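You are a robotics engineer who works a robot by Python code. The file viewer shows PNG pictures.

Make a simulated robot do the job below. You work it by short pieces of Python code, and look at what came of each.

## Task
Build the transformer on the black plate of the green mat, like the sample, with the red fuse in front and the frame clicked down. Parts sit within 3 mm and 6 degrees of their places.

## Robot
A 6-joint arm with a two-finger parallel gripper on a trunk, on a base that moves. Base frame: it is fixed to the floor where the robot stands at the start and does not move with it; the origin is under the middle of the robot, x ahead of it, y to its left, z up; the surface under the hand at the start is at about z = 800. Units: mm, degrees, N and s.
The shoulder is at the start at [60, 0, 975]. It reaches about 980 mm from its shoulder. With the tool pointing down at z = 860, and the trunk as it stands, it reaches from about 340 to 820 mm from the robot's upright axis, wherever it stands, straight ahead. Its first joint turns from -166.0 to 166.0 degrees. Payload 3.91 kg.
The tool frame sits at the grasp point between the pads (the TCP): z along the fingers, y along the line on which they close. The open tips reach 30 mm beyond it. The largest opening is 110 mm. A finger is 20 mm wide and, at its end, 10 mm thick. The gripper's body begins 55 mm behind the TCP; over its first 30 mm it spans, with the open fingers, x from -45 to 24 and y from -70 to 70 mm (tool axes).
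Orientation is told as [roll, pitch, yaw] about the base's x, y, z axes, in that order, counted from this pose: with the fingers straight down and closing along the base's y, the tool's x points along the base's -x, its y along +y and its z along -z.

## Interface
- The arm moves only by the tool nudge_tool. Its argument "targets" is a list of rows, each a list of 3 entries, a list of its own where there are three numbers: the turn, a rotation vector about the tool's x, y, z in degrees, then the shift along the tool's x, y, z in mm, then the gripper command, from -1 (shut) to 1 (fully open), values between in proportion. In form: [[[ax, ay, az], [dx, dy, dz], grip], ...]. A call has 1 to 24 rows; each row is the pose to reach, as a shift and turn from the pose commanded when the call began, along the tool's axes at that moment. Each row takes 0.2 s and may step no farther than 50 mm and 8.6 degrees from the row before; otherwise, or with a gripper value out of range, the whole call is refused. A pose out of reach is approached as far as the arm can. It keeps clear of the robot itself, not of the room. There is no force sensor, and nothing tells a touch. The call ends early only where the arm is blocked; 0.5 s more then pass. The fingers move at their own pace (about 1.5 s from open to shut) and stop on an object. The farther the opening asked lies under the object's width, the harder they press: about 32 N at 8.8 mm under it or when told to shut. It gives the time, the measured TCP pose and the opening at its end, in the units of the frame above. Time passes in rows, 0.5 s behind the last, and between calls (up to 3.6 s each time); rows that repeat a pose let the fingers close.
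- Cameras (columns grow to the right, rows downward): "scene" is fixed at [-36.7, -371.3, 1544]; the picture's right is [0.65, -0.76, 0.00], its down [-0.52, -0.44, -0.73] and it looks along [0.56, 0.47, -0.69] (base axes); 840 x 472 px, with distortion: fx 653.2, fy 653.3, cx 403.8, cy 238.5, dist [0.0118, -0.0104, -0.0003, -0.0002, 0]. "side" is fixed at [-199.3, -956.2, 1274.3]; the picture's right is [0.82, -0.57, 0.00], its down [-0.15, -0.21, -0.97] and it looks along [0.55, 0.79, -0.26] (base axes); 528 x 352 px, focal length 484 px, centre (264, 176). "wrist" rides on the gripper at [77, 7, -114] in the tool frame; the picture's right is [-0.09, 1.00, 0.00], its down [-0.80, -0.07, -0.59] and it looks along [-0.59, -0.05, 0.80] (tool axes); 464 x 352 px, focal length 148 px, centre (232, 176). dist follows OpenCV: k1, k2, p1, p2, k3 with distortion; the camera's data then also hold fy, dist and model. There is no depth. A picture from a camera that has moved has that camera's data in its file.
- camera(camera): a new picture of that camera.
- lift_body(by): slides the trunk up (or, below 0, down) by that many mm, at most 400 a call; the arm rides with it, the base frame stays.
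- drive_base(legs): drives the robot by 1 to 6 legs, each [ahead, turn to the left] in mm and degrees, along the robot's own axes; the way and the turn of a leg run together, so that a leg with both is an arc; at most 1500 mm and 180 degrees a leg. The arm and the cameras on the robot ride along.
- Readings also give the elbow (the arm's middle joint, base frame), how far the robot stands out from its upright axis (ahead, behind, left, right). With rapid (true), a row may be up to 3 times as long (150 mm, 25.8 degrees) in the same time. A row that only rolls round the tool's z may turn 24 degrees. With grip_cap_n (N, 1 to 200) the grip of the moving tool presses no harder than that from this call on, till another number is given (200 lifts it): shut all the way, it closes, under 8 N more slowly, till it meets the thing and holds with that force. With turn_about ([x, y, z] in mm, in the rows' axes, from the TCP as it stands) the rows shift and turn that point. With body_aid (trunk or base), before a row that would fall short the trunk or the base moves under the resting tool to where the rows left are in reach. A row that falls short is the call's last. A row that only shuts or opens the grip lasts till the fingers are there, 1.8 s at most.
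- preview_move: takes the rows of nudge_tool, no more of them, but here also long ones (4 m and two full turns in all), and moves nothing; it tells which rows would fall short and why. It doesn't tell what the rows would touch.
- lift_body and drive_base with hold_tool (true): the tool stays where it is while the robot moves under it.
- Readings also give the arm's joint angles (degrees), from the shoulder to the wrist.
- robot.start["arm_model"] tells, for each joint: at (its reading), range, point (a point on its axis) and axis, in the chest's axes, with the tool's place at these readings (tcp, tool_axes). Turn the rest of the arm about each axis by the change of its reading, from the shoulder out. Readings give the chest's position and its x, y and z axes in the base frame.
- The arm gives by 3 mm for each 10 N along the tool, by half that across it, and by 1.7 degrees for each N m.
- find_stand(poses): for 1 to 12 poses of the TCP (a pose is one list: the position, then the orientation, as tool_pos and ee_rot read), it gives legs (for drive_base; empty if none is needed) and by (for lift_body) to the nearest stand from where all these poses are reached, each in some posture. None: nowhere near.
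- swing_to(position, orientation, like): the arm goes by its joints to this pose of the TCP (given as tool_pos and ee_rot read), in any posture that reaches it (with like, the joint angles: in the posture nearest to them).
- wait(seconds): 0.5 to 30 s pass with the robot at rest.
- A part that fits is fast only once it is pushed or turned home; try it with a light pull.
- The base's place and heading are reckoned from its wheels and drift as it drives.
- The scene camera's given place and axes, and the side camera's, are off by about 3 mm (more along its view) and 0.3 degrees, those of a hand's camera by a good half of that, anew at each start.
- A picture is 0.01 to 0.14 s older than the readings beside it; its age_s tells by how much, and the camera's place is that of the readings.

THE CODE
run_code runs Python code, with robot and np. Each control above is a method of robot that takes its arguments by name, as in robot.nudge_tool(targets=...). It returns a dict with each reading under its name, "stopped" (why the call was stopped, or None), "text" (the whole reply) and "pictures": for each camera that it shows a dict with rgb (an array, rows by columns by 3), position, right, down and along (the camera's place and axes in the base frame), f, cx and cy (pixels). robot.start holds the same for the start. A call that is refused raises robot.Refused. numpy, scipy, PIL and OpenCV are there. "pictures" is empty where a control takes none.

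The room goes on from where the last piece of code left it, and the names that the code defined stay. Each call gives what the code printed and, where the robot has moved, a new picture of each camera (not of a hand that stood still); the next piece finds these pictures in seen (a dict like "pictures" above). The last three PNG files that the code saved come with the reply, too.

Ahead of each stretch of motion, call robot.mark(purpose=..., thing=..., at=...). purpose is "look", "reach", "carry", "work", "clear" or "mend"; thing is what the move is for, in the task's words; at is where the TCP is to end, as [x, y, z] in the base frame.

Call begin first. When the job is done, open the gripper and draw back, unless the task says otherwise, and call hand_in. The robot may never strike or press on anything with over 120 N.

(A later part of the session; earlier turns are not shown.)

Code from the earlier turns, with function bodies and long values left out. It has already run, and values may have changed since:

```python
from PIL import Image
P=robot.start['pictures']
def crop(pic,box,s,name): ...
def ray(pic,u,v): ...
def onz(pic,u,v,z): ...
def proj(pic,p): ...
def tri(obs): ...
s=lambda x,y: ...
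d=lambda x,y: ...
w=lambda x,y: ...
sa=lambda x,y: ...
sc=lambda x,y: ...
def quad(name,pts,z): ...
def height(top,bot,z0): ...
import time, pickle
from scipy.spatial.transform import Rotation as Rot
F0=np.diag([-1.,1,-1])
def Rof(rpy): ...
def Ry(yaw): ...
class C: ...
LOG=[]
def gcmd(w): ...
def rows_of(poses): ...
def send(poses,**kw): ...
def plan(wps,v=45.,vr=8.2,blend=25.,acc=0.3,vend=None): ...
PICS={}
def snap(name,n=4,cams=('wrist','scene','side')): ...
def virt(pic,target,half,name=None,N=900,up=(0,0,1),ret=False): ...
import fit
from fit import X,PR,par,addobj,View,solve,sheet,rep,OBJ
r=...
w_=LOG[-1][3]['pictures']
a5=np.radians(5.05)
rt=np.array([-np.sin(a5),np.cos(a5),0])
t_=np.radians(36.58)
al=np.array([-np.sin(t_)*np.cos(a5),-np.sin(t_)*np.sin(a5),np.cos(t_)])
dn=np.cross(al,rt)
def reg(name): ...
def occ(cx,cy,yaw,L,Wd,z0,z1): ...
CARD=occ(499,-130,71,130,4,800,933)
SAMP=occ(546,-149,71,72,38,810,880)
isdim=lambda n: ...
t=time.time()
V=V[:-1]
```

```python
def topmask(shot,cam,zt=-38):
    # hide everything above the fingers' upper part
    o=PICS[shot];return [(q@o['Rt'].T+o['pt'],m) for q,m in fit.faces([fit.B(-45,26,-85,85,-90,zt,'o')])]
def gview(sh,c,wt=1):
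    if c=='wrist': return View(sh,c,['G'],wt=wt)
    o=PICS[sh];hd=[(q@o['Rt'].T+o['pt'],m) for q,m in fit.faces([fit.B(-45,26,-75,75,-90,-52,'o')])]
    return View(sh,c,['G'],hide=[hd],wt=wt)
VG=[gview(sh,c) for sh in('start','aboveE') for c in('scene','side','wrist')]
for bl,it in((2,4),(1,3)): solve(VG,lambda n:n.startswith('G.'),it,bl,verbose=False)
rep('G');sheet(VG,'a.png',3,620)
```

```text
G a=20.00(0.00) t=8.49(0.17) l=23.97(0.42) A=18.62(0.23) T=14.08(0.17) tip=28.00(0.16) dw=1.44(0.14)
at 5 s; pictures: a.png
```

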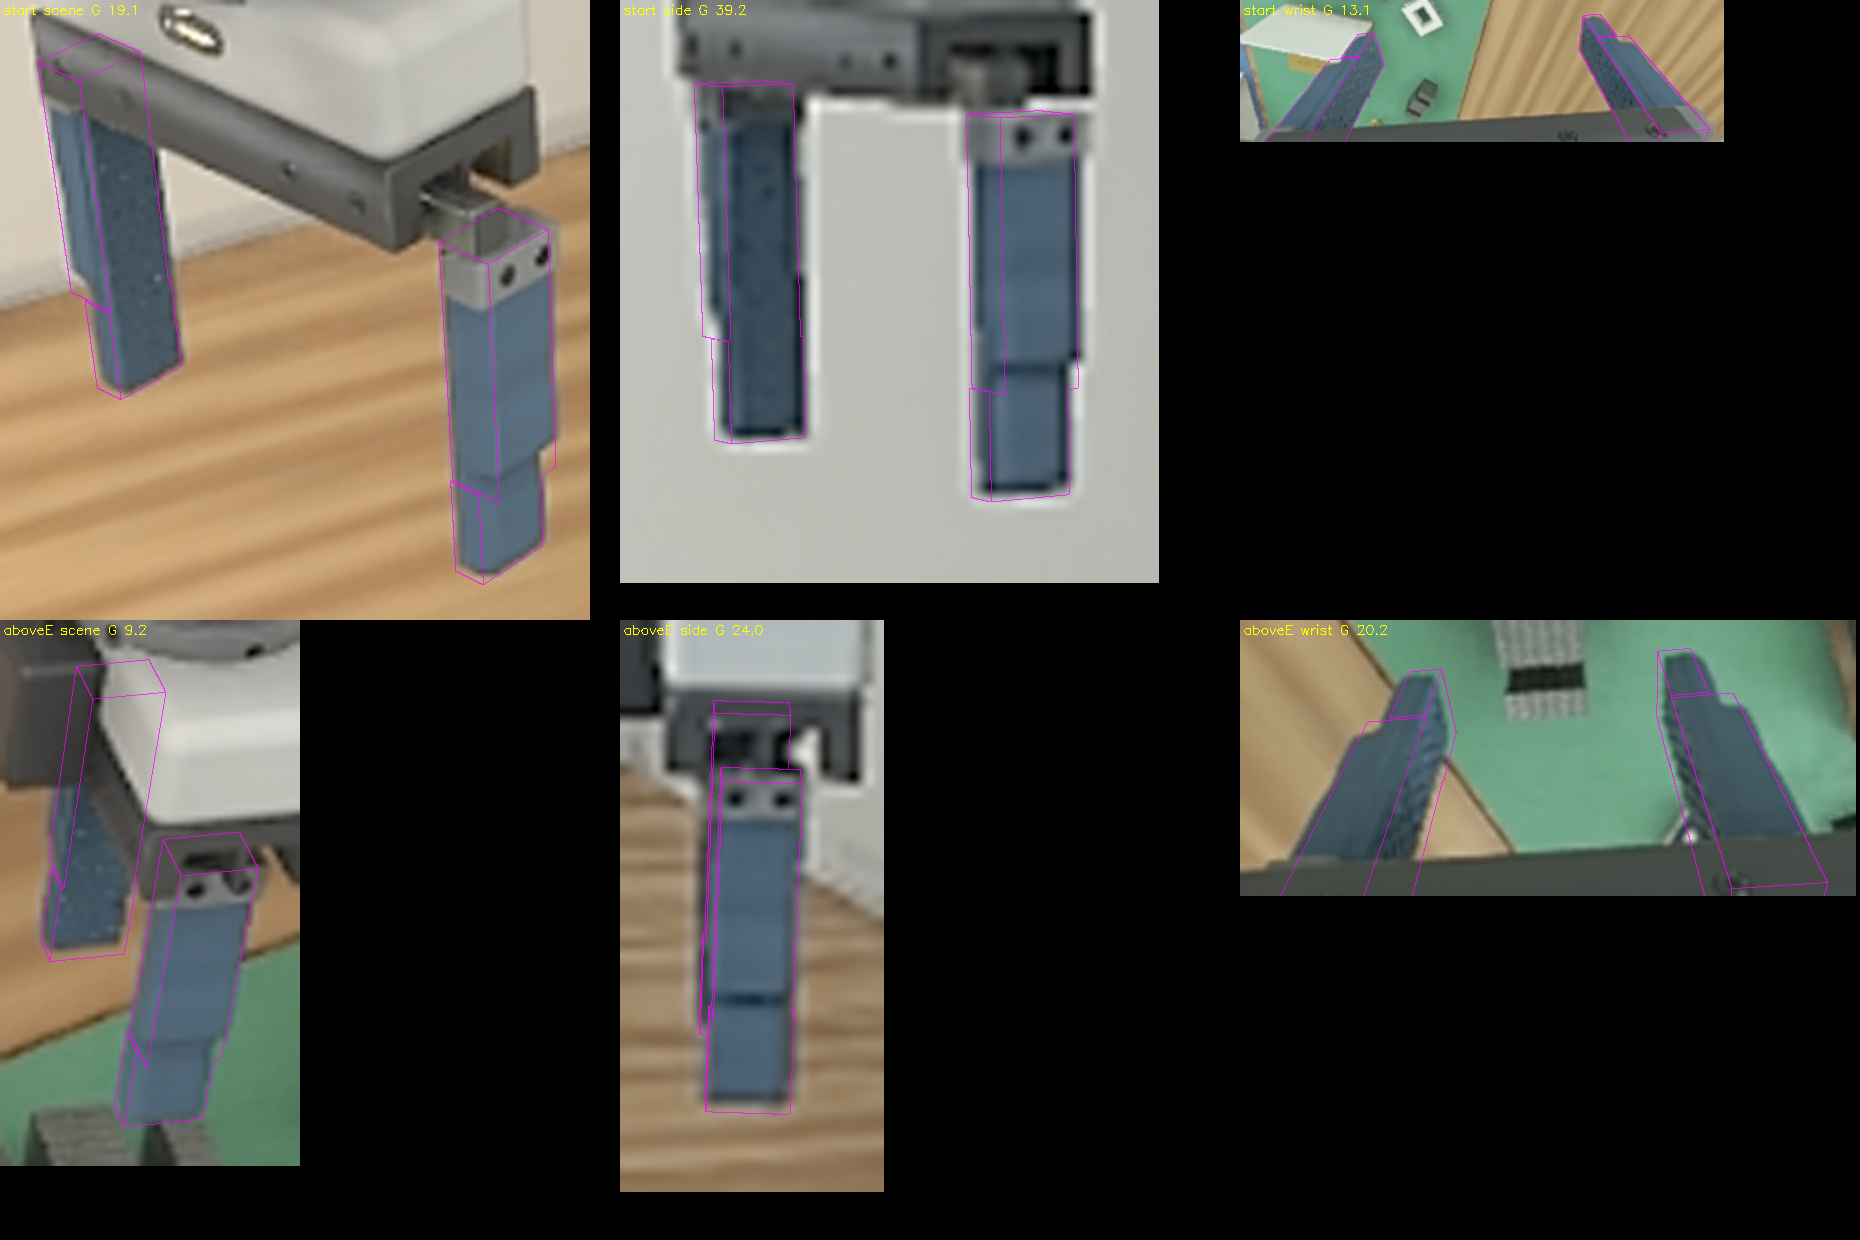

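```python
src2=r'''
def relpose(n,s,g):
    c=camera(s.shot,s.cam,g);Rc=np.stack([c['right'],c['down'],c['along']],1);R,p=objpose(n,s.shot,g)
    return Rc.T@R,Rc.T@(p-c['position'])
def lfaces(n,shot,g):
    k=OBJ[n]['kind'];it=mG(g,PICS[shot]['r']['gripper_width']+g(shot+'.w')) if k=='G' else MOD[k](g)
    return [(q,n+':'+m) for q,m in faces(it)]
def normal(s,free):
    G=X.__getitem__;objs=s.objs+s.extra
    cam=dict(PICS[s.shot][s.cam]);cam.update(position=np.zeros(3),right=np.eye(3)[0],down=np.eye(3)[1],along=np.eye(3)[2])
    dims=[];poses={}
    def rec(l):
        def g(n):
            if n not in l: l.append(n)
            return X[n]
        return g
    LF={};RP={}
    for n in objs: poses[n]=[];RP[n]=relpose(n,s,rec(poses[n]));LF[n]=lfaces(n,s.shot,rec(dims))
    def img(LF,RP): return s.shade(raster(cam,[(q@RP[n][0].T+RP[n][1],m) for n in objs for q,m in LF[n]],s.roi,s.labels))
    def col(a,b,st): return (s.hp(a-b)[s.mk]*s.wv[:,None]).ravel()/(2*st)
    cols={}
    for n in objs:
        pn=[k for k in poses[n] if free(k)]
        if not pn: continue
        R,p=RP[n];Q=np.concatenate([q for q,m in LF[n]]);c0=(Q.min(0)+Q.max(0))/2;rad=np.linalg.norm(Q-c0,axis=1).max()*.7
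        c=R@c0+p;dist=np.linalg.norm(c);px=c[2]/cam['f']*.35*s.bl
        a=c/dist;e1=np.cross([0,1,0],a);e1/=np.linalg.norm(e1);Bm=np.stack([e1,np.cross(a,e1),a],1)
        st=[px,px,px*dist/rad]+[np.degrees(px/rad)*1.3]*3;J6=[]
        for j in range(6):
            ims=[]
            for sg in(1,-1):
                d=Bm[:,j%3]*st[j]*sg;r2=dict(RP)
                if j<3: r2[n]=(R,p+d)
                else: R2=rv(d)@R;r2[n]=(R2,c-R2@c0)
                ims.append(img(LF,r2))
            J6.append(col(*ims,st[j]))
        J6=np.array(J6,float).T
        for k in pn:
            R2,p2=relpose(n,s,lambda m:X[m]+(1e-4 if m==k else 0))
            d=np.r_[Bm.T@(R2@c0+p2-c),Bm.T@np.degrees(Rot.from_matrix(R2@R.T).as_rotvec())]/1e-4
            if abs(d).max()>1e-5: cols[k]=cols.get(k,0)+J6@d
    for k in dims:
        if not free(k): continue
        st=step(k,s.cam)*s.bl
        ims=[img({n:lfaces(n,s.shot,lambda m:X[m]+(sg*st if m==k else 0)) for n in objs},RP) for sg in(1,-1)]
        cols[k]=cols.get(k,0)+col(*ims,st)
    names=list(cols);k=s.wt*.35/s.sig/s.bl
    if not names: return [],np.zeros((0,0)),np.zeros(0)
    J=np.array([cols[n] for n in names],float).T*k;r=(s.res*s.wv[:,None]).ravel()*k
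    return names,J.T@J,J.T@r
View.normal=normal
def mG(g,w):
    a,t,l,A,T,tip=[g('G.'+k) for k in 'a t l A T tip'.split()];o=[];w=w+g('G.dw');c=g('G.c');ci=g('G.ci')
    for k in(-1,1):
        for (aa,tt,z0,z1) in((a,t,tip-l,tip),(A,T,-55,tip-l)):
            h=aa/2;y0=w/2;y1=w/2+tt
            pl=np.array([(-h+ci,y0),(h-ci,y0),(h,y0+ci),(h,y1-c),(h-c,y1),(-h+c,y1),(-h,y1-c),(-h,y0+ci)])*k
            for i in range(8):
                p,q=pl[i],pl[(i+1)%8];o.append((np.array([[*p,z0],[*q,z0],[*q,z1],[*p,z1]]),'g%d_%d'%(k,[0,2,2,2,4,6,6,6][i])))
            o.append((np.array([[*p,z1] for p in pl]),'g%de'%k));o.append((np.array([[*p,z0] for p in pl[::-1]]),'g%dt'%k))
    return o
'''
exec(src2,fit.__dict__)
par('G.c',1.5,.7,1);par('G.ci',.7,.4,1);par('G.l',30,2,1);par('G.A',20,.01,1);par('G.t',10,.4,1);par('G.tip',30,.15,1);par('G.dw',0,.5,1)
for v in VG: v.wt=.7
t=time.time()
solve(V+VG,iters=4,bl=2);solve(V+VG,iters=4)
print(time.time()-t)
rep('mat','scene','side','wrist','start','aboveE',*'eiybpfh',*'EICKPFHG');sheet(VG,'a.png',3,620)
```

```text
it 0 max step side.t2 -6.5 sig 11.98
it 1 max step side.t2 -1.44 sig 10.78
it 2 max step side.t2 -0.56 sig 10.54
it 3 max step side.t2 -0.2 sig 10.52
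it 0 max step side.t1 2.2 sig 14.9
it 1 max step scene.t2 -0.54 sig 14.24
it 2 max step G.dw 0.25 sig 14.09
it 3 max step G.dw 0.22 sig 14.03
73.3319923877716
mat mat=799.63(0.48)
scene r0=0.22(0.06) t0=2.08(0.98) r1=-0.34(0.06) t1=1.87(0.95) r2=-0.01(0.06) t2=2.06(0.97)
side r0=-0.03(0.06) t0=1.45(1.75) r1=0.05(0.08) t1=1.67(1.43) r2=0.06(0.04) t2=5.56(1.50)
wrist r0=0.14(0.06) t0=0.76(0.21) r1=0.10(0.07) t1=2.07(0.20) r2=-0.00(0.06) t2=0.84(0.33)
start r0=0.01(0.06) t0=-0.05(0.35) r1=0.03(0.06) t1=0.30(0.34) r2=-0.00(0.06) t2=-0.31(0.34) w=-0.63(0.22)
aboveE r0=-0.02(0.07) t0=-0.08(0.35) r1=0.03(0.07) t1=-0.49(0.35) r2=0.01(0.07) t2=0.43(0.34) w=1.48(0.22)
e x=676.92(0.36) y=-13.30(0.37) z=0.00(0.00) yaw=139.03(0.24)
i x=653.02(0.42) y=-146.46(0.40) z=0.00(0.00) yaw=79.55(0.16)
y x=714.61(0.52) y=-224.42(0.46) z=0.00(0.00) yaw=-11.63(0.19)
b x=517.61(0.33) y=23.20(0.37) z=0.00(0.00) yaw=112.29(0.19)
p x=428.91(0.36) y=-71.68(0.41) z=0.00(0.00) yaw=70.47(0.08)
f x=761.38(0.43) y=-89.41(0.41) z=0.00(0.00) yaw=76.01(0.13)
h x=409.48(0.42) y=62.17(0.47) z=0.00(0.00) yaw=70.49(0.90)
E L=66.21(0.17) T=29.47(0.20) H=43.87(0.20) b=12.76(0.59) a=11.38(0.14) c=22.49(0.18)
I L=65.94(0.16) T=30.00(0.13) H=10.74(0.19)
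C L=43.27(0.10) W=50.93(0.12) H=15.36(0.11) l=22.30(0.18) w=30.34(0.21) f=1.35(0.10) i=0.89(0.07)
K a=14.48(0.41) b=8.66(0.18) c=9.05(0.59) d=4.83(0.41) h=-0.01(0.20) e=4.26(0.21) z=0.24(0.58)
P L=120.11(0.14) W=84.00(0.12) H=11.33(0.11) l=66.12(0.19) w=30.49(0.15) d=2.86(0.13) s=43.48(0.08) r=1.88(0.05) h=8.62(0.24)
F L=70.59(0.17) W=35.12(0.11) H=53.08(0.18) p=8.04(0.19) q=6.53(0.32) fl=15.20(0.15) fw=20.54(0.28) s=43.20(0.32)
H L=32.34(0.36) W=24.04(0.31) H=11.65(0.39)
G a=20.00(0.00) t=9.90(0.21) l=28.59(0.34) A=20.00(0.00) T=14.84(0.22) tip=29.98(0.14) dw=2.35(0.25) c=1.25(0.24) ci=0.59(0.13)
at 5 s; pictures: a.png
```

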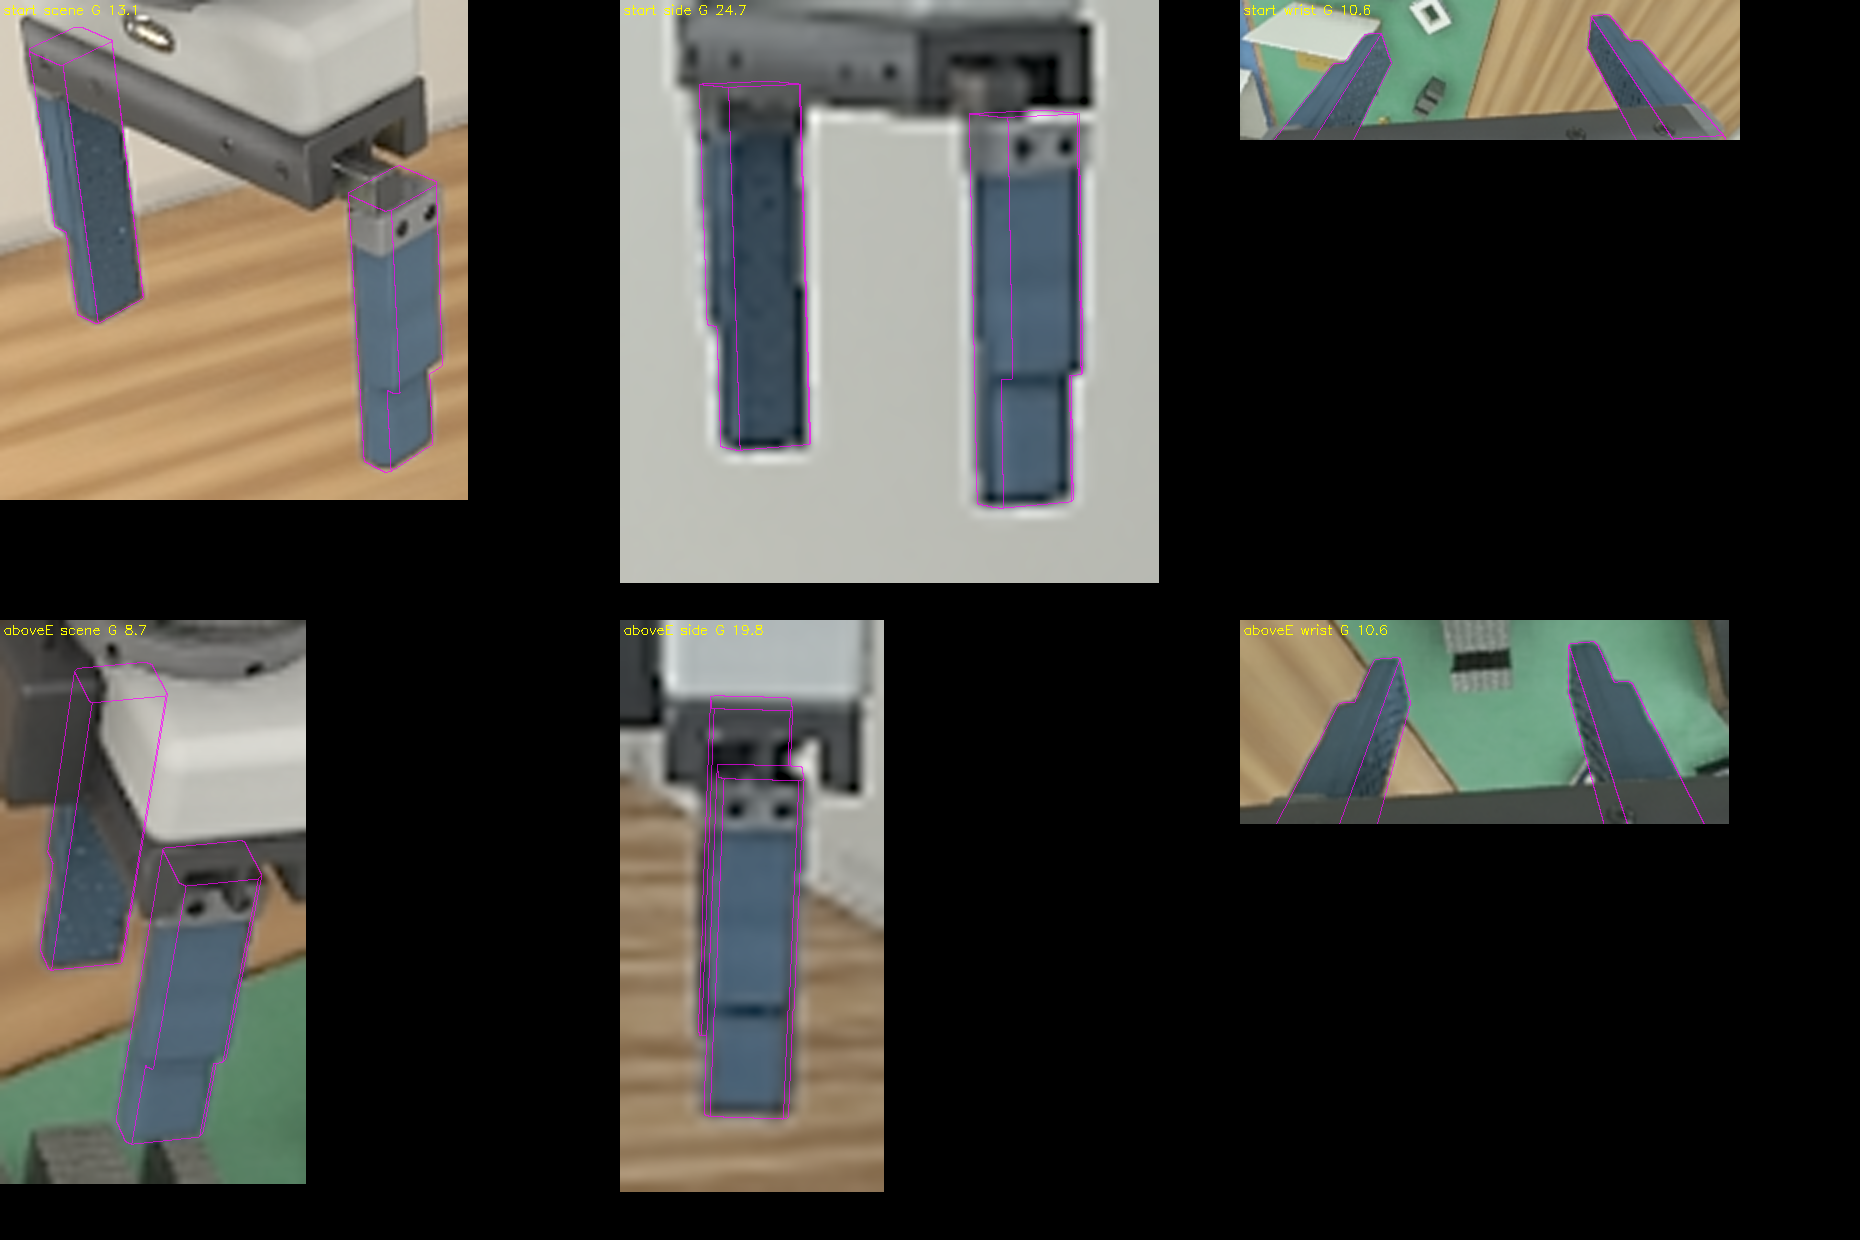

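```python
for k in('start','aboveE'): PR[k+'.w']=(0,2.)
_reg=reg
def reg(name):
    _reg(name);PR[name+'.w']=(0,2.)
def hold(n,w): return [(C.p.copy(),C.yaw,w)]*n
robot.mark(purpose='reach',thing='E core of the transformer',at=[677,-13.4,845])
ps=plan([((677.1,-13.4,890),138.9,48),((677.1,-13.4,845),138.9,44)],v=25,blend=15)
ps+=[(ps[-1][0],ps[-1][1],0.)]
r=send(ps)
o=snap('gripE',6);reg('gripE')
virt(o['wrist'],(560,-150,845),50,'a.png',900)
```

```text
cmd [677.1 -13.4 845. ] 138.9 | got [678.2, -13.6, 844.5] [0.1, 0.1, 138.8] w 0.0 d [ 1.1 -0.2 -0.5] t 6.9 stopped None
gripE cam-tool [679.069 -14.7   844.459] [  0.183   0.015 138.876] read [678.2, -13.6, 844.5] [0.1, 0.1, 138.8] cmd (array([677.1, -13.4, 845. ]), np.float64(138.9), 0.0)
at 7 s; pictures: scene, wrist, side, a.png
```

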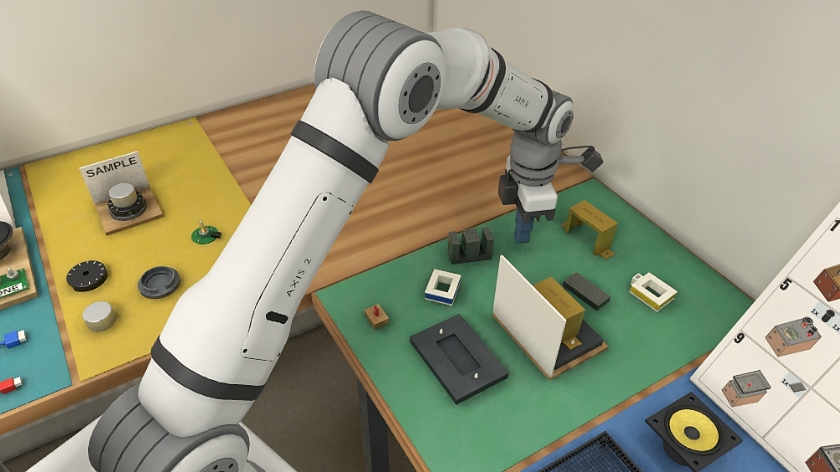

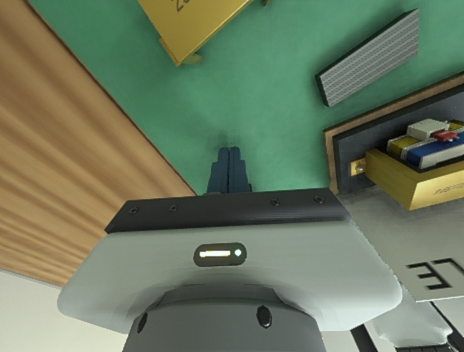

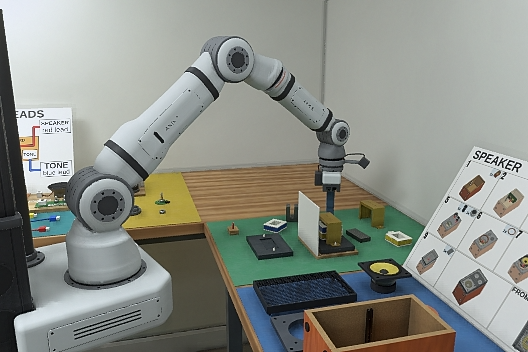

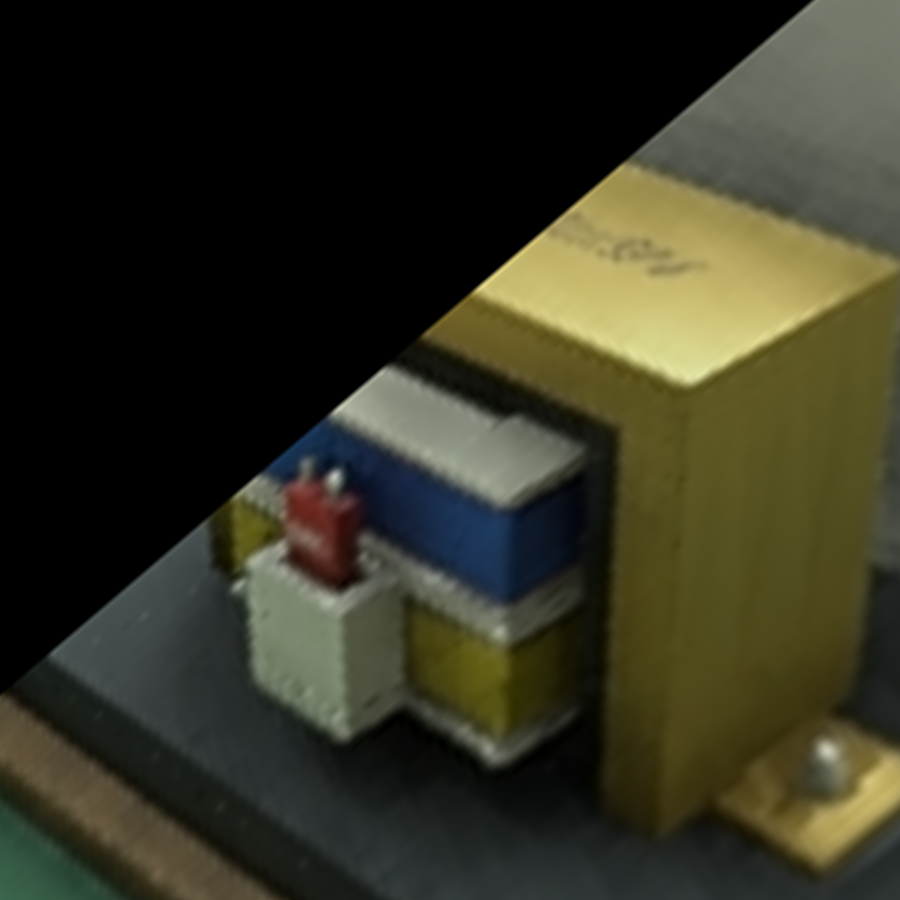

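```python
o=PICS['gripE'];print(o['r']['text'])
crop(o['scene'],(410,180,630,320),6,'a.png')
df=np.abs(o['scene']['rgb']-PICS['aboveE']['scene']['rgb']).max(2)
Image.fromarray(np.clip(df*4,0,255).astype(np.uint8)).crop((340,150,720,430)).resize((1140,840)).save('b.png')
crop(o['side'],(210,160,430,270),6,'c.png')
```

```text
clock: 6.9
tool_pos: [678.2, -13.6, 844.5]
ee_rot: [0.1, 0.1, 138.8]
gripper_width: 0.0
joint angles: [1.2, 42.9, 0.0, 84.0, -0.1, 53.1, -140.0]
elbow: [359.1, -5.9, 1241.5]
joints allow a turn about the tool's z of: [310.0, -30.0]
trunk travel left (down, up): [-400.0, 210.0]
robot x, y, heading: [-2.3, -2.4, -0.2]
stands out: [757.0, 260.0, 263.0, 263.0]
chest position: [0.4, 0.2, 974.4]
chest axes: [[1.0, 0.0, -0.0001], [0.0, 1.0, -0.0001], [0.0001, 0.0001, 1.0]]
at 7 s; pictures: a.png, b.png, c.png
```

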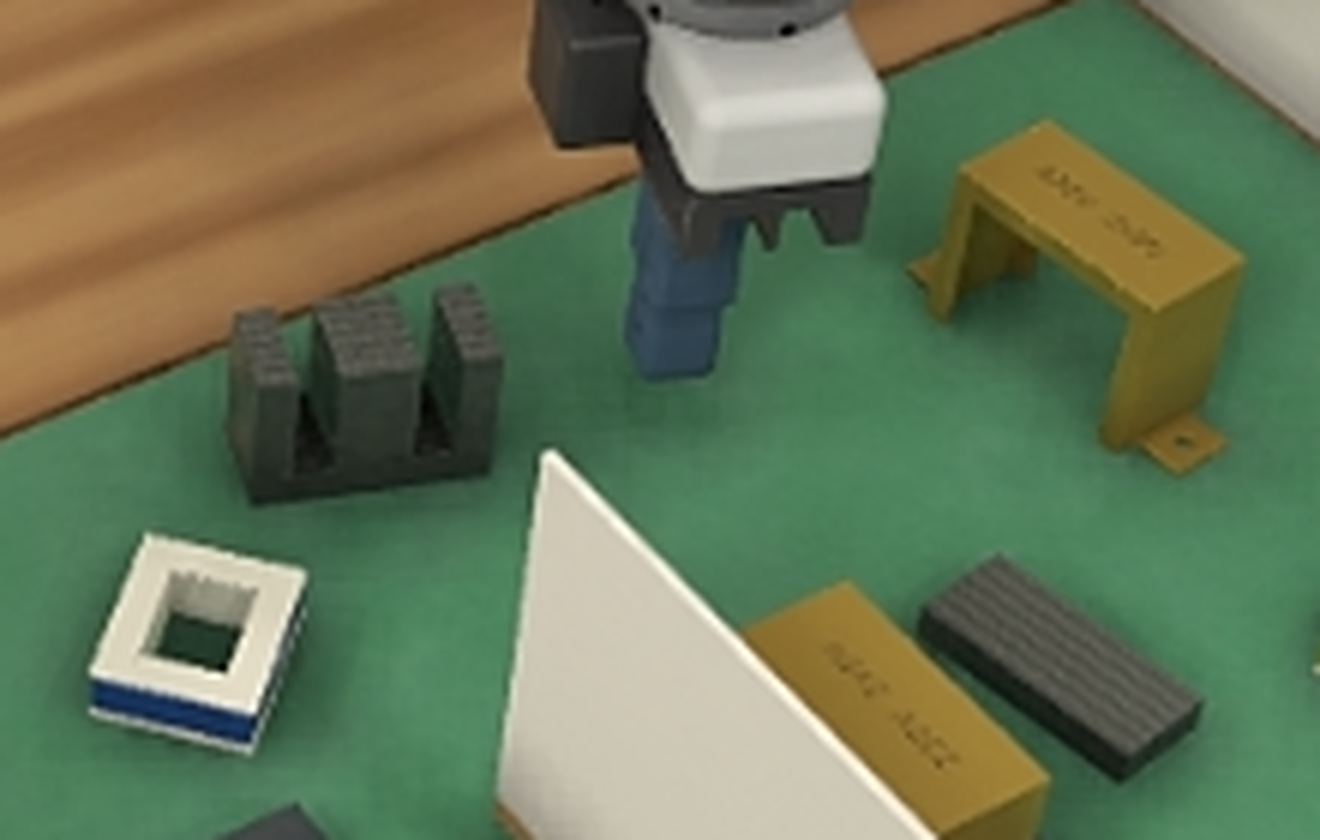

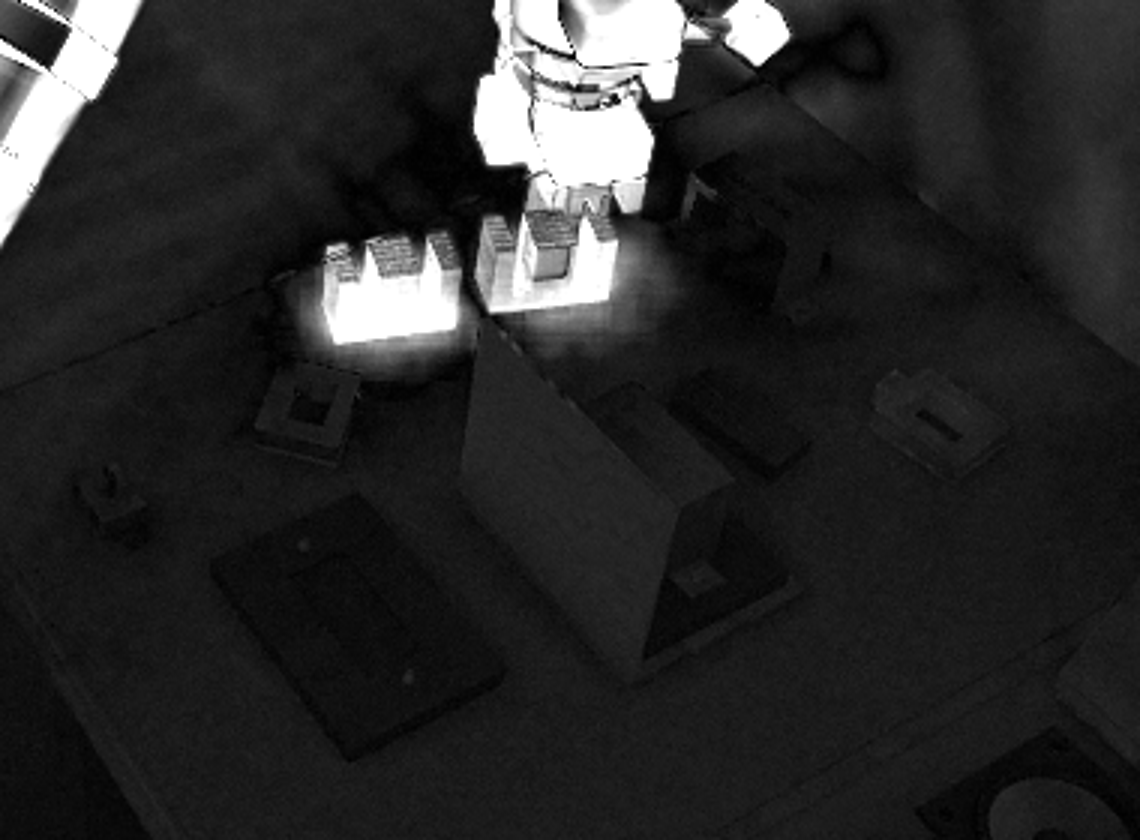

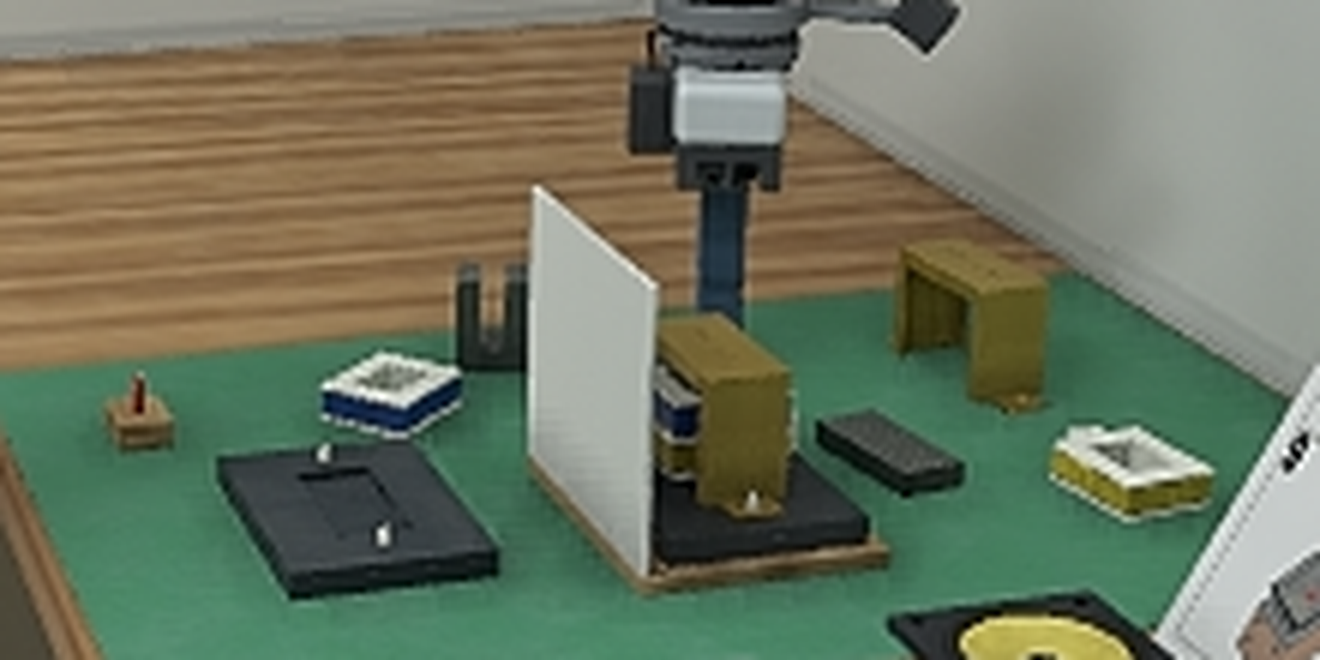

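```python
G_=X.__getitem__
sc_=fit.camera('gripE','scene',G_)
q=[onz(sc_,410+x/6-.5+.5,180+y/6-.5+.5,843.6) for x,y in((235,313),(470,283),(502,358),(262,387))]
c=np.mean(q,0);print(c,np.degrees(np.arctan2(*(q[0]-q[1]+q[3]-q[2])[1::-1])))
addobj('e2','E',c[0],c[1],0,139)
Vn=[View('gripE','scene',['e2']),View('gripE','side',['e2'],hide=[CARD])]
solve(Vn,lambda n:n.startswith('e2.'),4,2.5,verbose=False);solve(Vn,lambda n:n.startswith('e2.'),3,1,verbose=False)
Vn+=[View('gripE','wrist',['i']),View('gripE','wrist',['f']),gview('gripE','wrist',.7),gview('gripE','scene',.7)]
base=lambda vs:[v.lin for v in vs]
solve(Vn,iters=3,bl=1.5,base=base(V+VG));V=V+VG+Vn;solve(V,iters=2)
rep('mat','scene','wrist','aboveE','gripE','e2',*'eiybpfh',*'EG');sheet(Vn,'a.png',3,500)
```

```text
[604.979  37.023 843.6  ] 140.43355041938122
it 0 max step aboveE.w 2.55 sig 12.61
it 1 max step gripE.w -0.61 sig 10.48
it 2 max step side.t0 -0.21 sig 9.97
it 0 max step side.t2 -0.48 sig 13.47
it 1 max step scene.t2 -0.35 sig 13.42
mat mat=799.45(0.40)
scene r0=0.21(0.05) t0=1.61(0.93) r1=-0.28(0.05) t1=1.82(0.93) r2=0.02(0.05) t2=0.68(0.93)
wrist r0=0.19(0.06) t0=0.79(0.19) r1=0.06(0.05) t1=2.18(0.13) r2=0.00(0.05) t2=0.55(0.30)
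aboveE r0=-0.04(0.06) t0=0.30(0.27) r1=0.04(0.07) t1=-1.24(0.27) r2=0.01(0.05) t2=0.47(0.28) w=4.46(0.48)
gripE r0=-0.02(0.07) t0=-0.54(0.27) r1=-0.01(0.07) t1=0.97(0.27) r2=0.02(0.05) t2=-0.16(0.29) w=0.77(0.47)
e2 x=605.57(0.32) y=36.23(0.32) z=0.00(0.00) yaw=140.46(0.38)
e x=677.33(0.28) y=-14.07(0.28) z=0.00(0.00) yaw=139.00(0.23)
i x=653.32(0.32) y=-147.49(0.32) z=0.00(0.00) yaw=79.50(0.10)
y x=714.91(0.42) y=-225.55(0.37) z=0.00(0.00) yaw=-11.68(0.19)
b x=517.81(0.28) y=22.60(0.32) z=0.00(0.00) yaw=112.24(0.19)
p x=428.90(0.31) y=-72.30(0.37) z=0.00(0.00) yaw=70.42(0.07)
f x=761.98(0.32) y=-90.38(0.31) z=0.00(0.00) yaw=76.02(0.10)
h x=409.56(0.39) y=61.73(0.43) z=0.00(0.00) yaw=70.43(0.89)
E L=66.29(0.16) T=29.50(0.19) H=43.95(0.18) b=12.85(0.39) a=11.37(0.12) c=22.47(0.16)
G a=20.00(0.00) t=9.66(0.12) l=28.64(0.27) A=20.00(0.00) T=14.17(0.12) tip=29.98(0.14) dw=0.42(0.46) c=0.78(0.16) ci=0.52(0.11)
at 7 s; pictures: a.png
```

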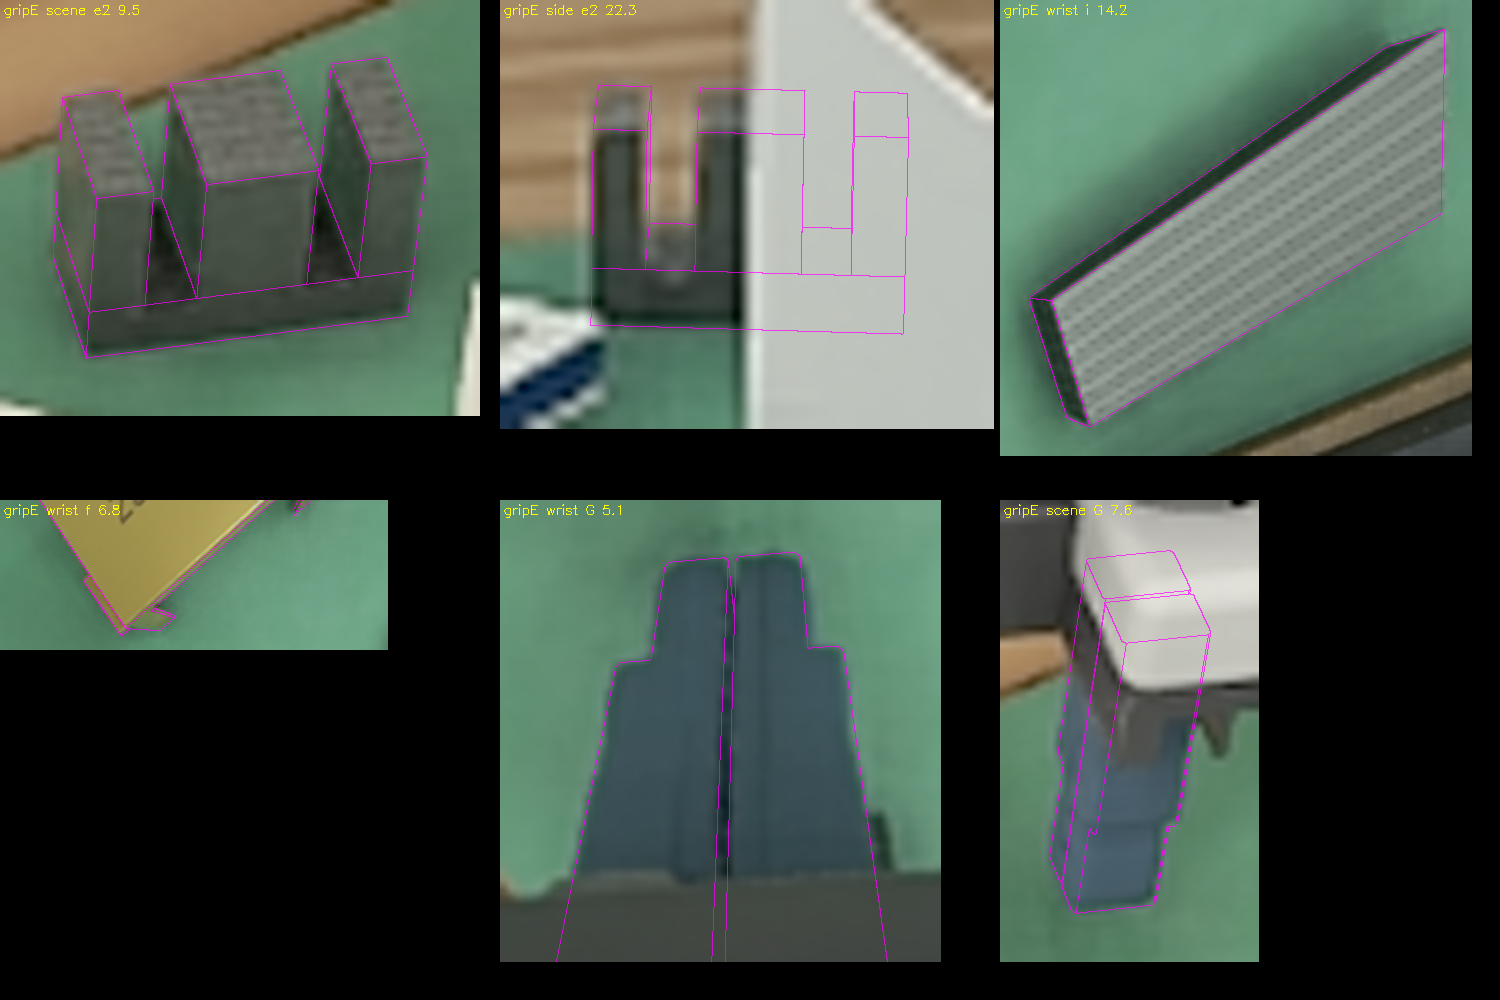

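```python
_plan=plan
def plan(wps,w=None,at=0,**k):
    """wps: (pos,yaw); the opening is commanded as one step, from row 'at' on"""
    w=C.w if w is None else w
    ps=_plan([(p,y,0) for p,y in wps],**k)
    if at<0: at+=len(ps)
    return [(p,y,w if i>=at else C.w) for i,(p,y,_) in enumerate(ps)]
OFF=np.array([.3,-.1,-.2])
def reg(name,free=True):
    o=PICS[name];w_=o['wrist'];Rc=np.stack([w_['right'],w_['down'],w_['along']],1);u,_,vt=np.linalg.svd(Rc);Rc=u@vt
    R1=Rc@fit.MOUNT['R'].T;p1=w_['position']-R1@fit.MOUNT['p']
    R2=Rof(o['r']['ee_rot']);p2=np.array(o['r']['tool_pos']);R3=Ry(o['cmd'][1]);p3=o['cmd'][0]+OFF
    wts=[1,1,1. if free else 0]
    o['Rt']=Rot.from_matrix([R1,R2,R3]).mean(wts).as_matrix();o['pt']=np.average([p1,p2,p3],0,wts);fit.PICS[name]=o
    for i in range(3): par('%s.r%d'%(name,i),0,.1,1);par('%s.t%d'%(name,i),0,.45 if free else .6,1)
    par(name+'.w',0,2.)
    print(name,'cam-cmd',p1-o['cmd'][0],Rot.from_matrix(R1@R3.T).as_rotvec(degrees=True),'read-cmd',p2-o['cmd'][0],Rot.from_matrix(R2@R3.T).as_rotvec(degrees=True))
def true_tool(name):
    R,p=fit.toolpose(name,G_);return p,Rot.from_matrix(R@F0).as_euler('xyz',degrees=True)
robot.mark(purpose='mend',thing='E core, which had moved away before the grip',at=[605.6,36.2,845])
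ps=plan([((665,-5,892),139.2),((605.4,36.3,895),140.5),((605.4,36.3,845),140.5)],w=50,v=30,blend=22)
print(len(ps))
r=send(ps)
o=snap('atE',6)
for k in PICS: reg(k)
```

```text
8
cmd [605.4  36.3 845. ] 140.5 | got [604.0, 36.9, 844.8] [0.0, 0.2, 140.2] w 50.0 d [-1.4  0.6 -0.2] t 9.0 stopped None
start cam-cmd [ 0.624 -0.147  0.316] [-0.01  -0.011  0.017] read-cmd [-0.3 -0.1  0.3] [0. 0. 0.]
aboveE cam-cmd [-0.226  0.649 -0.335] [0.137 0.141 0.217] read-cmd [-0.8  0.9 -1.2] [0.131 0.151 0.3  ]
gripE cam-cmd [ 1.969 -1.3   -0.541] [-0.148  0.109 -0.024] read-cmd [ 1.1 -0.2 -0.5] [-0.141 -0.009 -0.1  ]
atE cam-cmd [ 0.45  -0.768 -0.002] [-0.116 -0.308 -0.32 ] read-cmd [-1.4  0.6 -0.2] [-0.128 -0.154 -0.3  ]
at 9 s; pictures: scene, wrist, side
```

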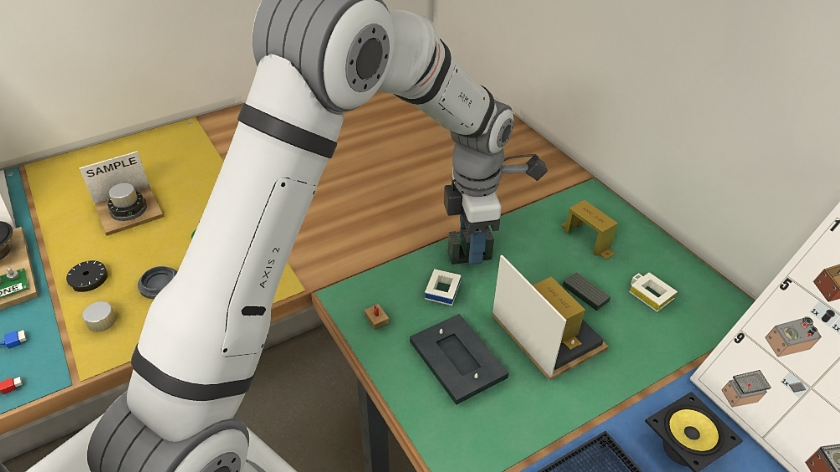

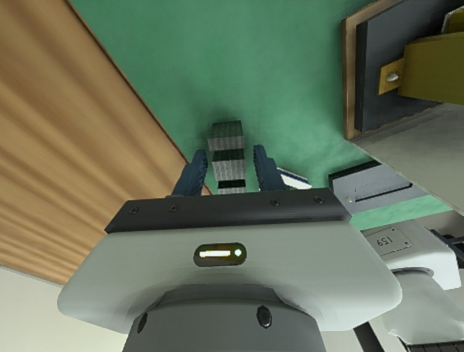

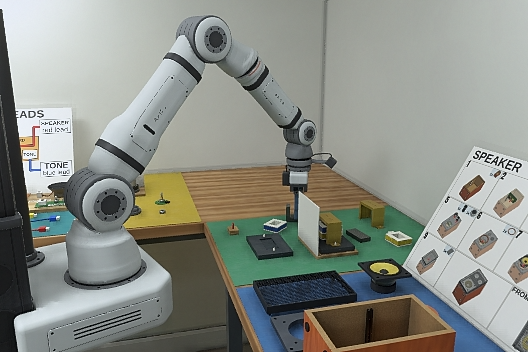

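```python
Vn=[View('atE','wrist',['e2'],hide=['G']),gview('atE','wrist',.7),View('atE','scene',['e2'],extra=['G'])]
Vn[1].extra=['e2']
for v in V: v.prep()
solve(V,iters=1)
solve(Vn,iters=3,bl=1.6,base=base(V));solve(Vn,iters=3,base=base(V));V+=Vn
rep('mat','scene','wrist','aboveE','gripE','atE','e2','p',*'EG');sheet(Vn,'a.png',3,600)
for k in PICS: p,e=true_tool(k);print(k,p,e,p-PICS[k]['cmd'][0])
def inhand(n,shot):
    Rt,pt=fit.toolpose(shot,G_);Rh=Rt@F0;R,p=fit.objpose(n,shot,G_)
    return Rh.T@(p-pt),Rot.from_matrix(Rh.T@R).as_euler('xyz',degrees=True)
print(inhand('e2','atE'))
```

```text
it 0 max step scene.t1 0.72 sig 13.96
it 0 max step atE.w 0.74 sig 12.11
it 1 max step atE.t2 0.11 sig 11.07
it 2 max step atE.t2 0.03 sig 11.01
it 0 max step atE.w 0.18 sig 11.24
it 1 max step E.L -0.04 sig 11.08
it 2 max step side.t2 -0.07 sig 11.05
mat mat=799.29(0.37)
scene r0=0.24(0.06) t0=2.00(0.97) r1=-0.33(0.06) t1=2.70(0.98) r2=0.01(0.05) t2=-0.26(0.97)
wrist r0=0.16(0.06) t0=0.99(0.20) r1=0.08(0.05) t1=2.17(0.14) r2=-0.03(0.05) t2=0.31(0.29)
aboveE r0=-0.02(0.08) t0=-0.17(0.28) r1=0.12(0.08) t1=-0.36(0.28) r2=0.00(0.07) t2=0.27(0.29) w=4.52(0.47)
gripE r0=-0.03(0.08) t0=-0.40(0.28) r1=0.04(0.08) t1=0.33(0.27) r2=0.06(0.07) t2=-0.11(0.31) w=0.74(0.46)
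atE r0=0.04(0.09) t0=0.38(0.27) r1=0.03(0.09) t1=-0.39(0.27) r2=-0.01(0.09) t2=0.17(0.31) w=0.98(0.47)
e2 x=605.07(0.27) y=36.55(0.28) z=0.00(0.00) yaw=140.56(0.21)
p x=428.37(0.32) y=-72.32(0.35) z=0.00(0.00) yaw=70.44(0.08)
E L=66.16(0.13) T=29.60(0.14) H=44.13(0.16) b=12.58(0.32) a=11.29(0.10) c=22.44(0.13)
G a=20.00(0.00) t=9.68(0.11) l=28.68(0.26) A=20.00(0.00) T=14.17(0.11) tip=29.94(0.13) dw=0.49(0.45) c=0.76(0.14) ci=0.49(0.11)
start [ 411.602  122.525 1137.659] [-0.011  0.022 -0.032] [ 0.302  0.125 -0.041]
aboveE [674.589 -17.877 919.688] [  0.086  -0.209 139.176] [-0.411  0.123 -0.312]
gripE [677.821 -13.605 844.479] [  0.144   0.031 138.915] [ 0.721 -0.205 -0.521]
atE [605.563  35.825 845.037] [ -0.051   0.123 140.281] [ 0.163 -0.475  0.037]
(array([  0.937,  -0.201, -45.745]), array([ 0.05 , -0.123,  0.283]))
at 9 s; pictures: a.png
```

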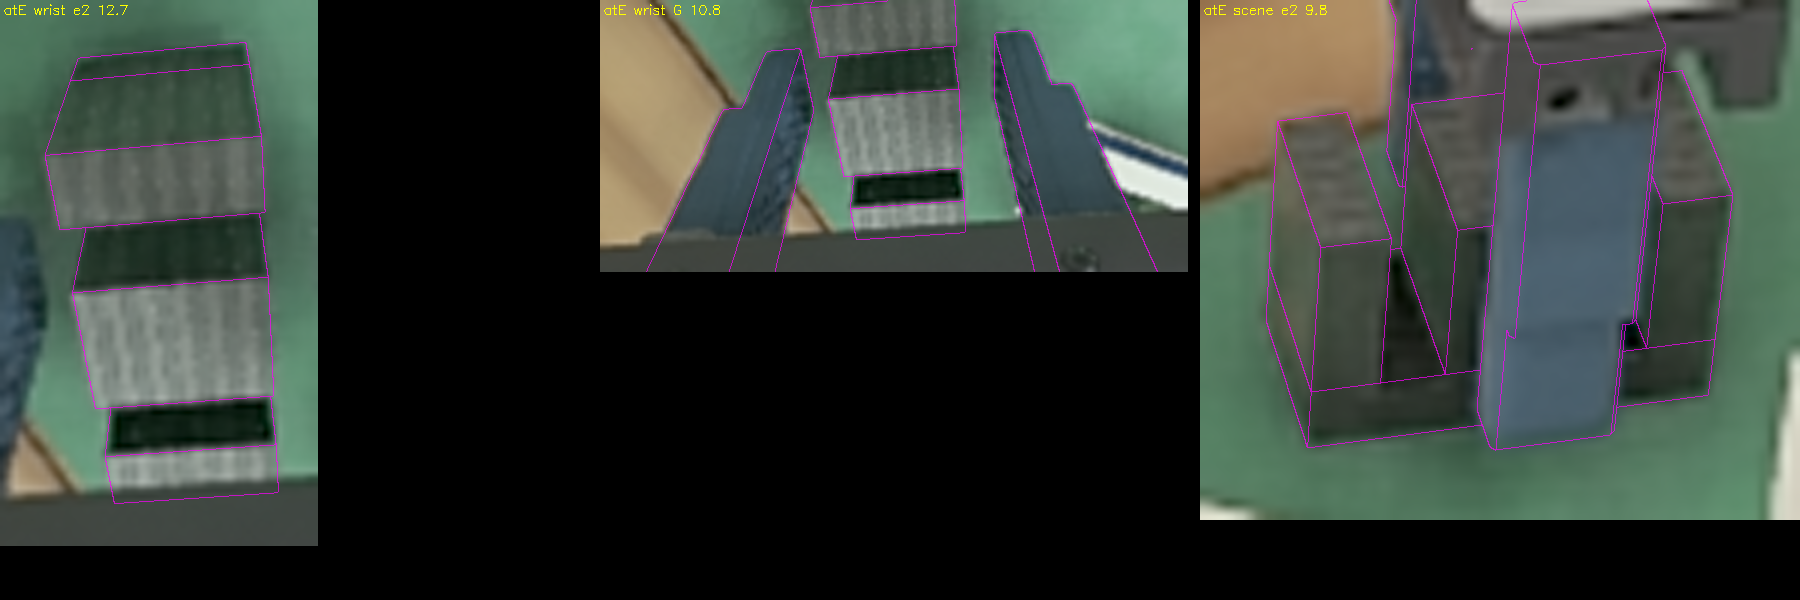

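```python
robot.mark(purpose='reach',thing='E core of the transformer',at=list(C.p))
r=send(hold(1,0.))
if 24<r['gripper_width']<33:
    robot.mark(purpose='carry',thing='E core to the recess of the black plate',at=[428.2,-72.0,866])
    ps=plan([((605.4,36.3,905),140.5),((480,20,910),100),((428.0,-71.6,900),70.4),((428.0,-71.6,866),70.4)],v=35,blend=35,vr=7.5)
    print(len(ps));r=send(ps)
    o=snap('preE',6);reg('preE')
```

```text
cmd [605.4  36.3 845. ] 140.5 | got [604.4, 37.2, 845.3] [0.1, 0.3, 140.5] w 30.2 d [-1.   0.9  0.3] t 9.9 stopped None
14
cmd [428.  -71.6 866. ] 70.4 | got [427.8, -72.1, 867.3] [0.1, -0.2, 70.6] w 30.1 d [-0.2 -0.5  1.3] t 13.2 stopped None
preE cam-cmd [ 0.394 -0.72   0.984] [ 0.04  -0.062  0.205] read-cmd [-0.2 -0.5  1.3] [0.222 0.028 0.2  ]
at 13 s; pictures: scene, wrist, side
```

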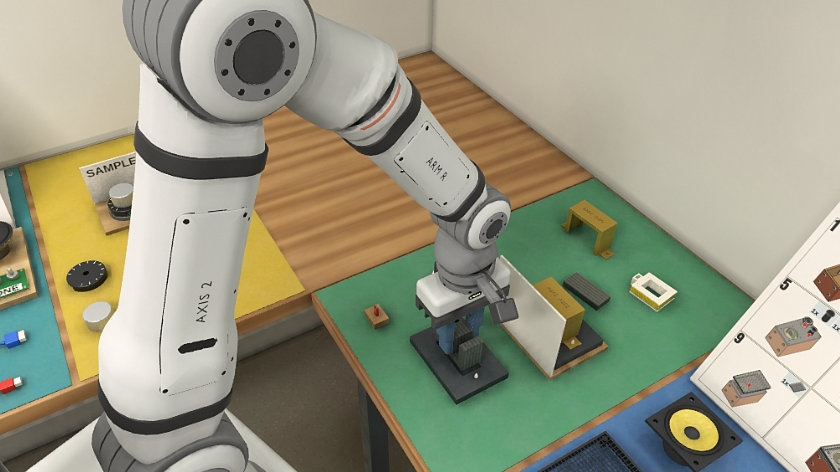

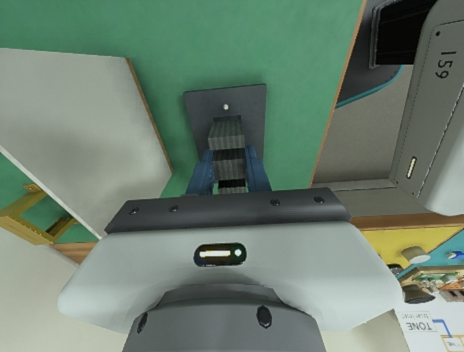

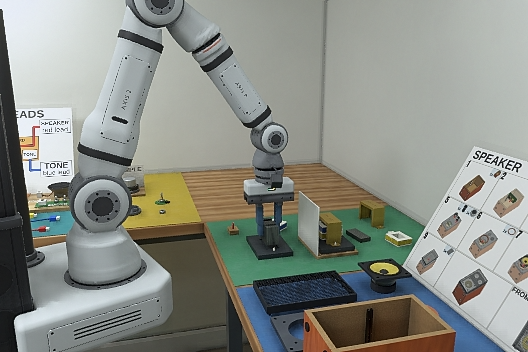

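```python
addobj('eh','E',.94,0,-45.7,0,held=True,sz=1,tilt=.4,sxy=1,syaw=.5)
def bodyocc(sh):
    o=PICS[sh];bx=[fit.B(-26,26,-58,58,-125,-52,'o'),fit.B(-47,-20,-22,22,-105,-52,'o'),fit.B(60,105,-14,28,-150,-98,'o'),fit.B(-45,70,-40,40,-220,-110,'o')]
    return [(q@o['Rt'].T+o['pt'],m) for q,m in fit.faces(bx)]
Vn=[View('preE','wrist',['eh','p','G']),View('preE','scene',['eh','p','G'],hide=[bodyocc('preE')]),View('preE','side',['eh','p','G'],hide=[bodyocc('preE')],wt=.6)]
solve(Vn,iters=2,bl=1.6,base=base(V));solve(Vn,iters=3,base=base(V))
rep('mat','scene','wrist','preE','eh','p',*'EP');sheet(Vn,'a.png',3,620)
def rel(a,b,shot):
    Ra,pa=fit.objpose(a,shot,G_);Rb,pb=fit.objpose(b,shot,G_)
    return Rb.T@(pa-pb),Rot.from_matrix(Rb.T@Ra).as_euler('xyz',degrees=True)
print(rel('eh','p','preE'),true_tool('preE'))
crop(PICS['preE']['wrist'],(170,70,290,200),8,'b.png')
```

```text
it 0 max step eh.z -0.85 sig 9.79
it 1 max step eh.z 0.37 sig 9.33
it 0 max step side.t2 0.47 sig 10.7
it 1 max step eh.x 0.11 sig 10.62
it 2 max step side.t2 0.05 sig 10.63
mat mat=799.49(0.32)
scene r0=0.25(0.05) t0=2.18(0.87) r1=-0.33(0.05) t1=2.88(0.90) r2=-0.01(0.05) t2=-0.12(0.82)
wrist r0=0.15(0.06) t0=1.01(0.18) r1=0.07(0.05) t1=2.19(0.13) r2=-0.03(0.05) t2=0.29(0.26)
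preE r0=0.08(0.09) t0=0.18(0.27) r1=0.02(0.09) t1=0.39(0.27) r2=0.01(0.07) t2=-0.10(0.29) w=0.79(0.46)
eh x=0.97(0.27) y=0.24(0.19) z=-46.26(0.36) yaw=-0.14(0.20) rx=0.17(0.28) ry=-0.49(0.24)
p x=428.37(0.26) y=-72.50(0.28) z=0.00(0.00) yaw=70.47(0.07)
E L=66.15(0.12) T=29.50(0.11) H=44.05(0.14) b=12.58(0.31) a=11.29(0.08) c=22.48(0.11)
P L=120.29(0.12) W=84.14(0.10) H=11.35(0.09) l=66.39(0.15) w=30.57(0.12) d=2.85(0.13) s=43.50(0.06) r=1.95(0.04) h=8.66(0.20)
(array([ 1.88,  0.59, 20.85]), array([ 0.23 , -0.648, -0.066])) (array([428.35 , -71.655, 866.592]), array([ 0.063, -0.155, 70.543]))
at 13 s; pictures: a.png, b.png
```

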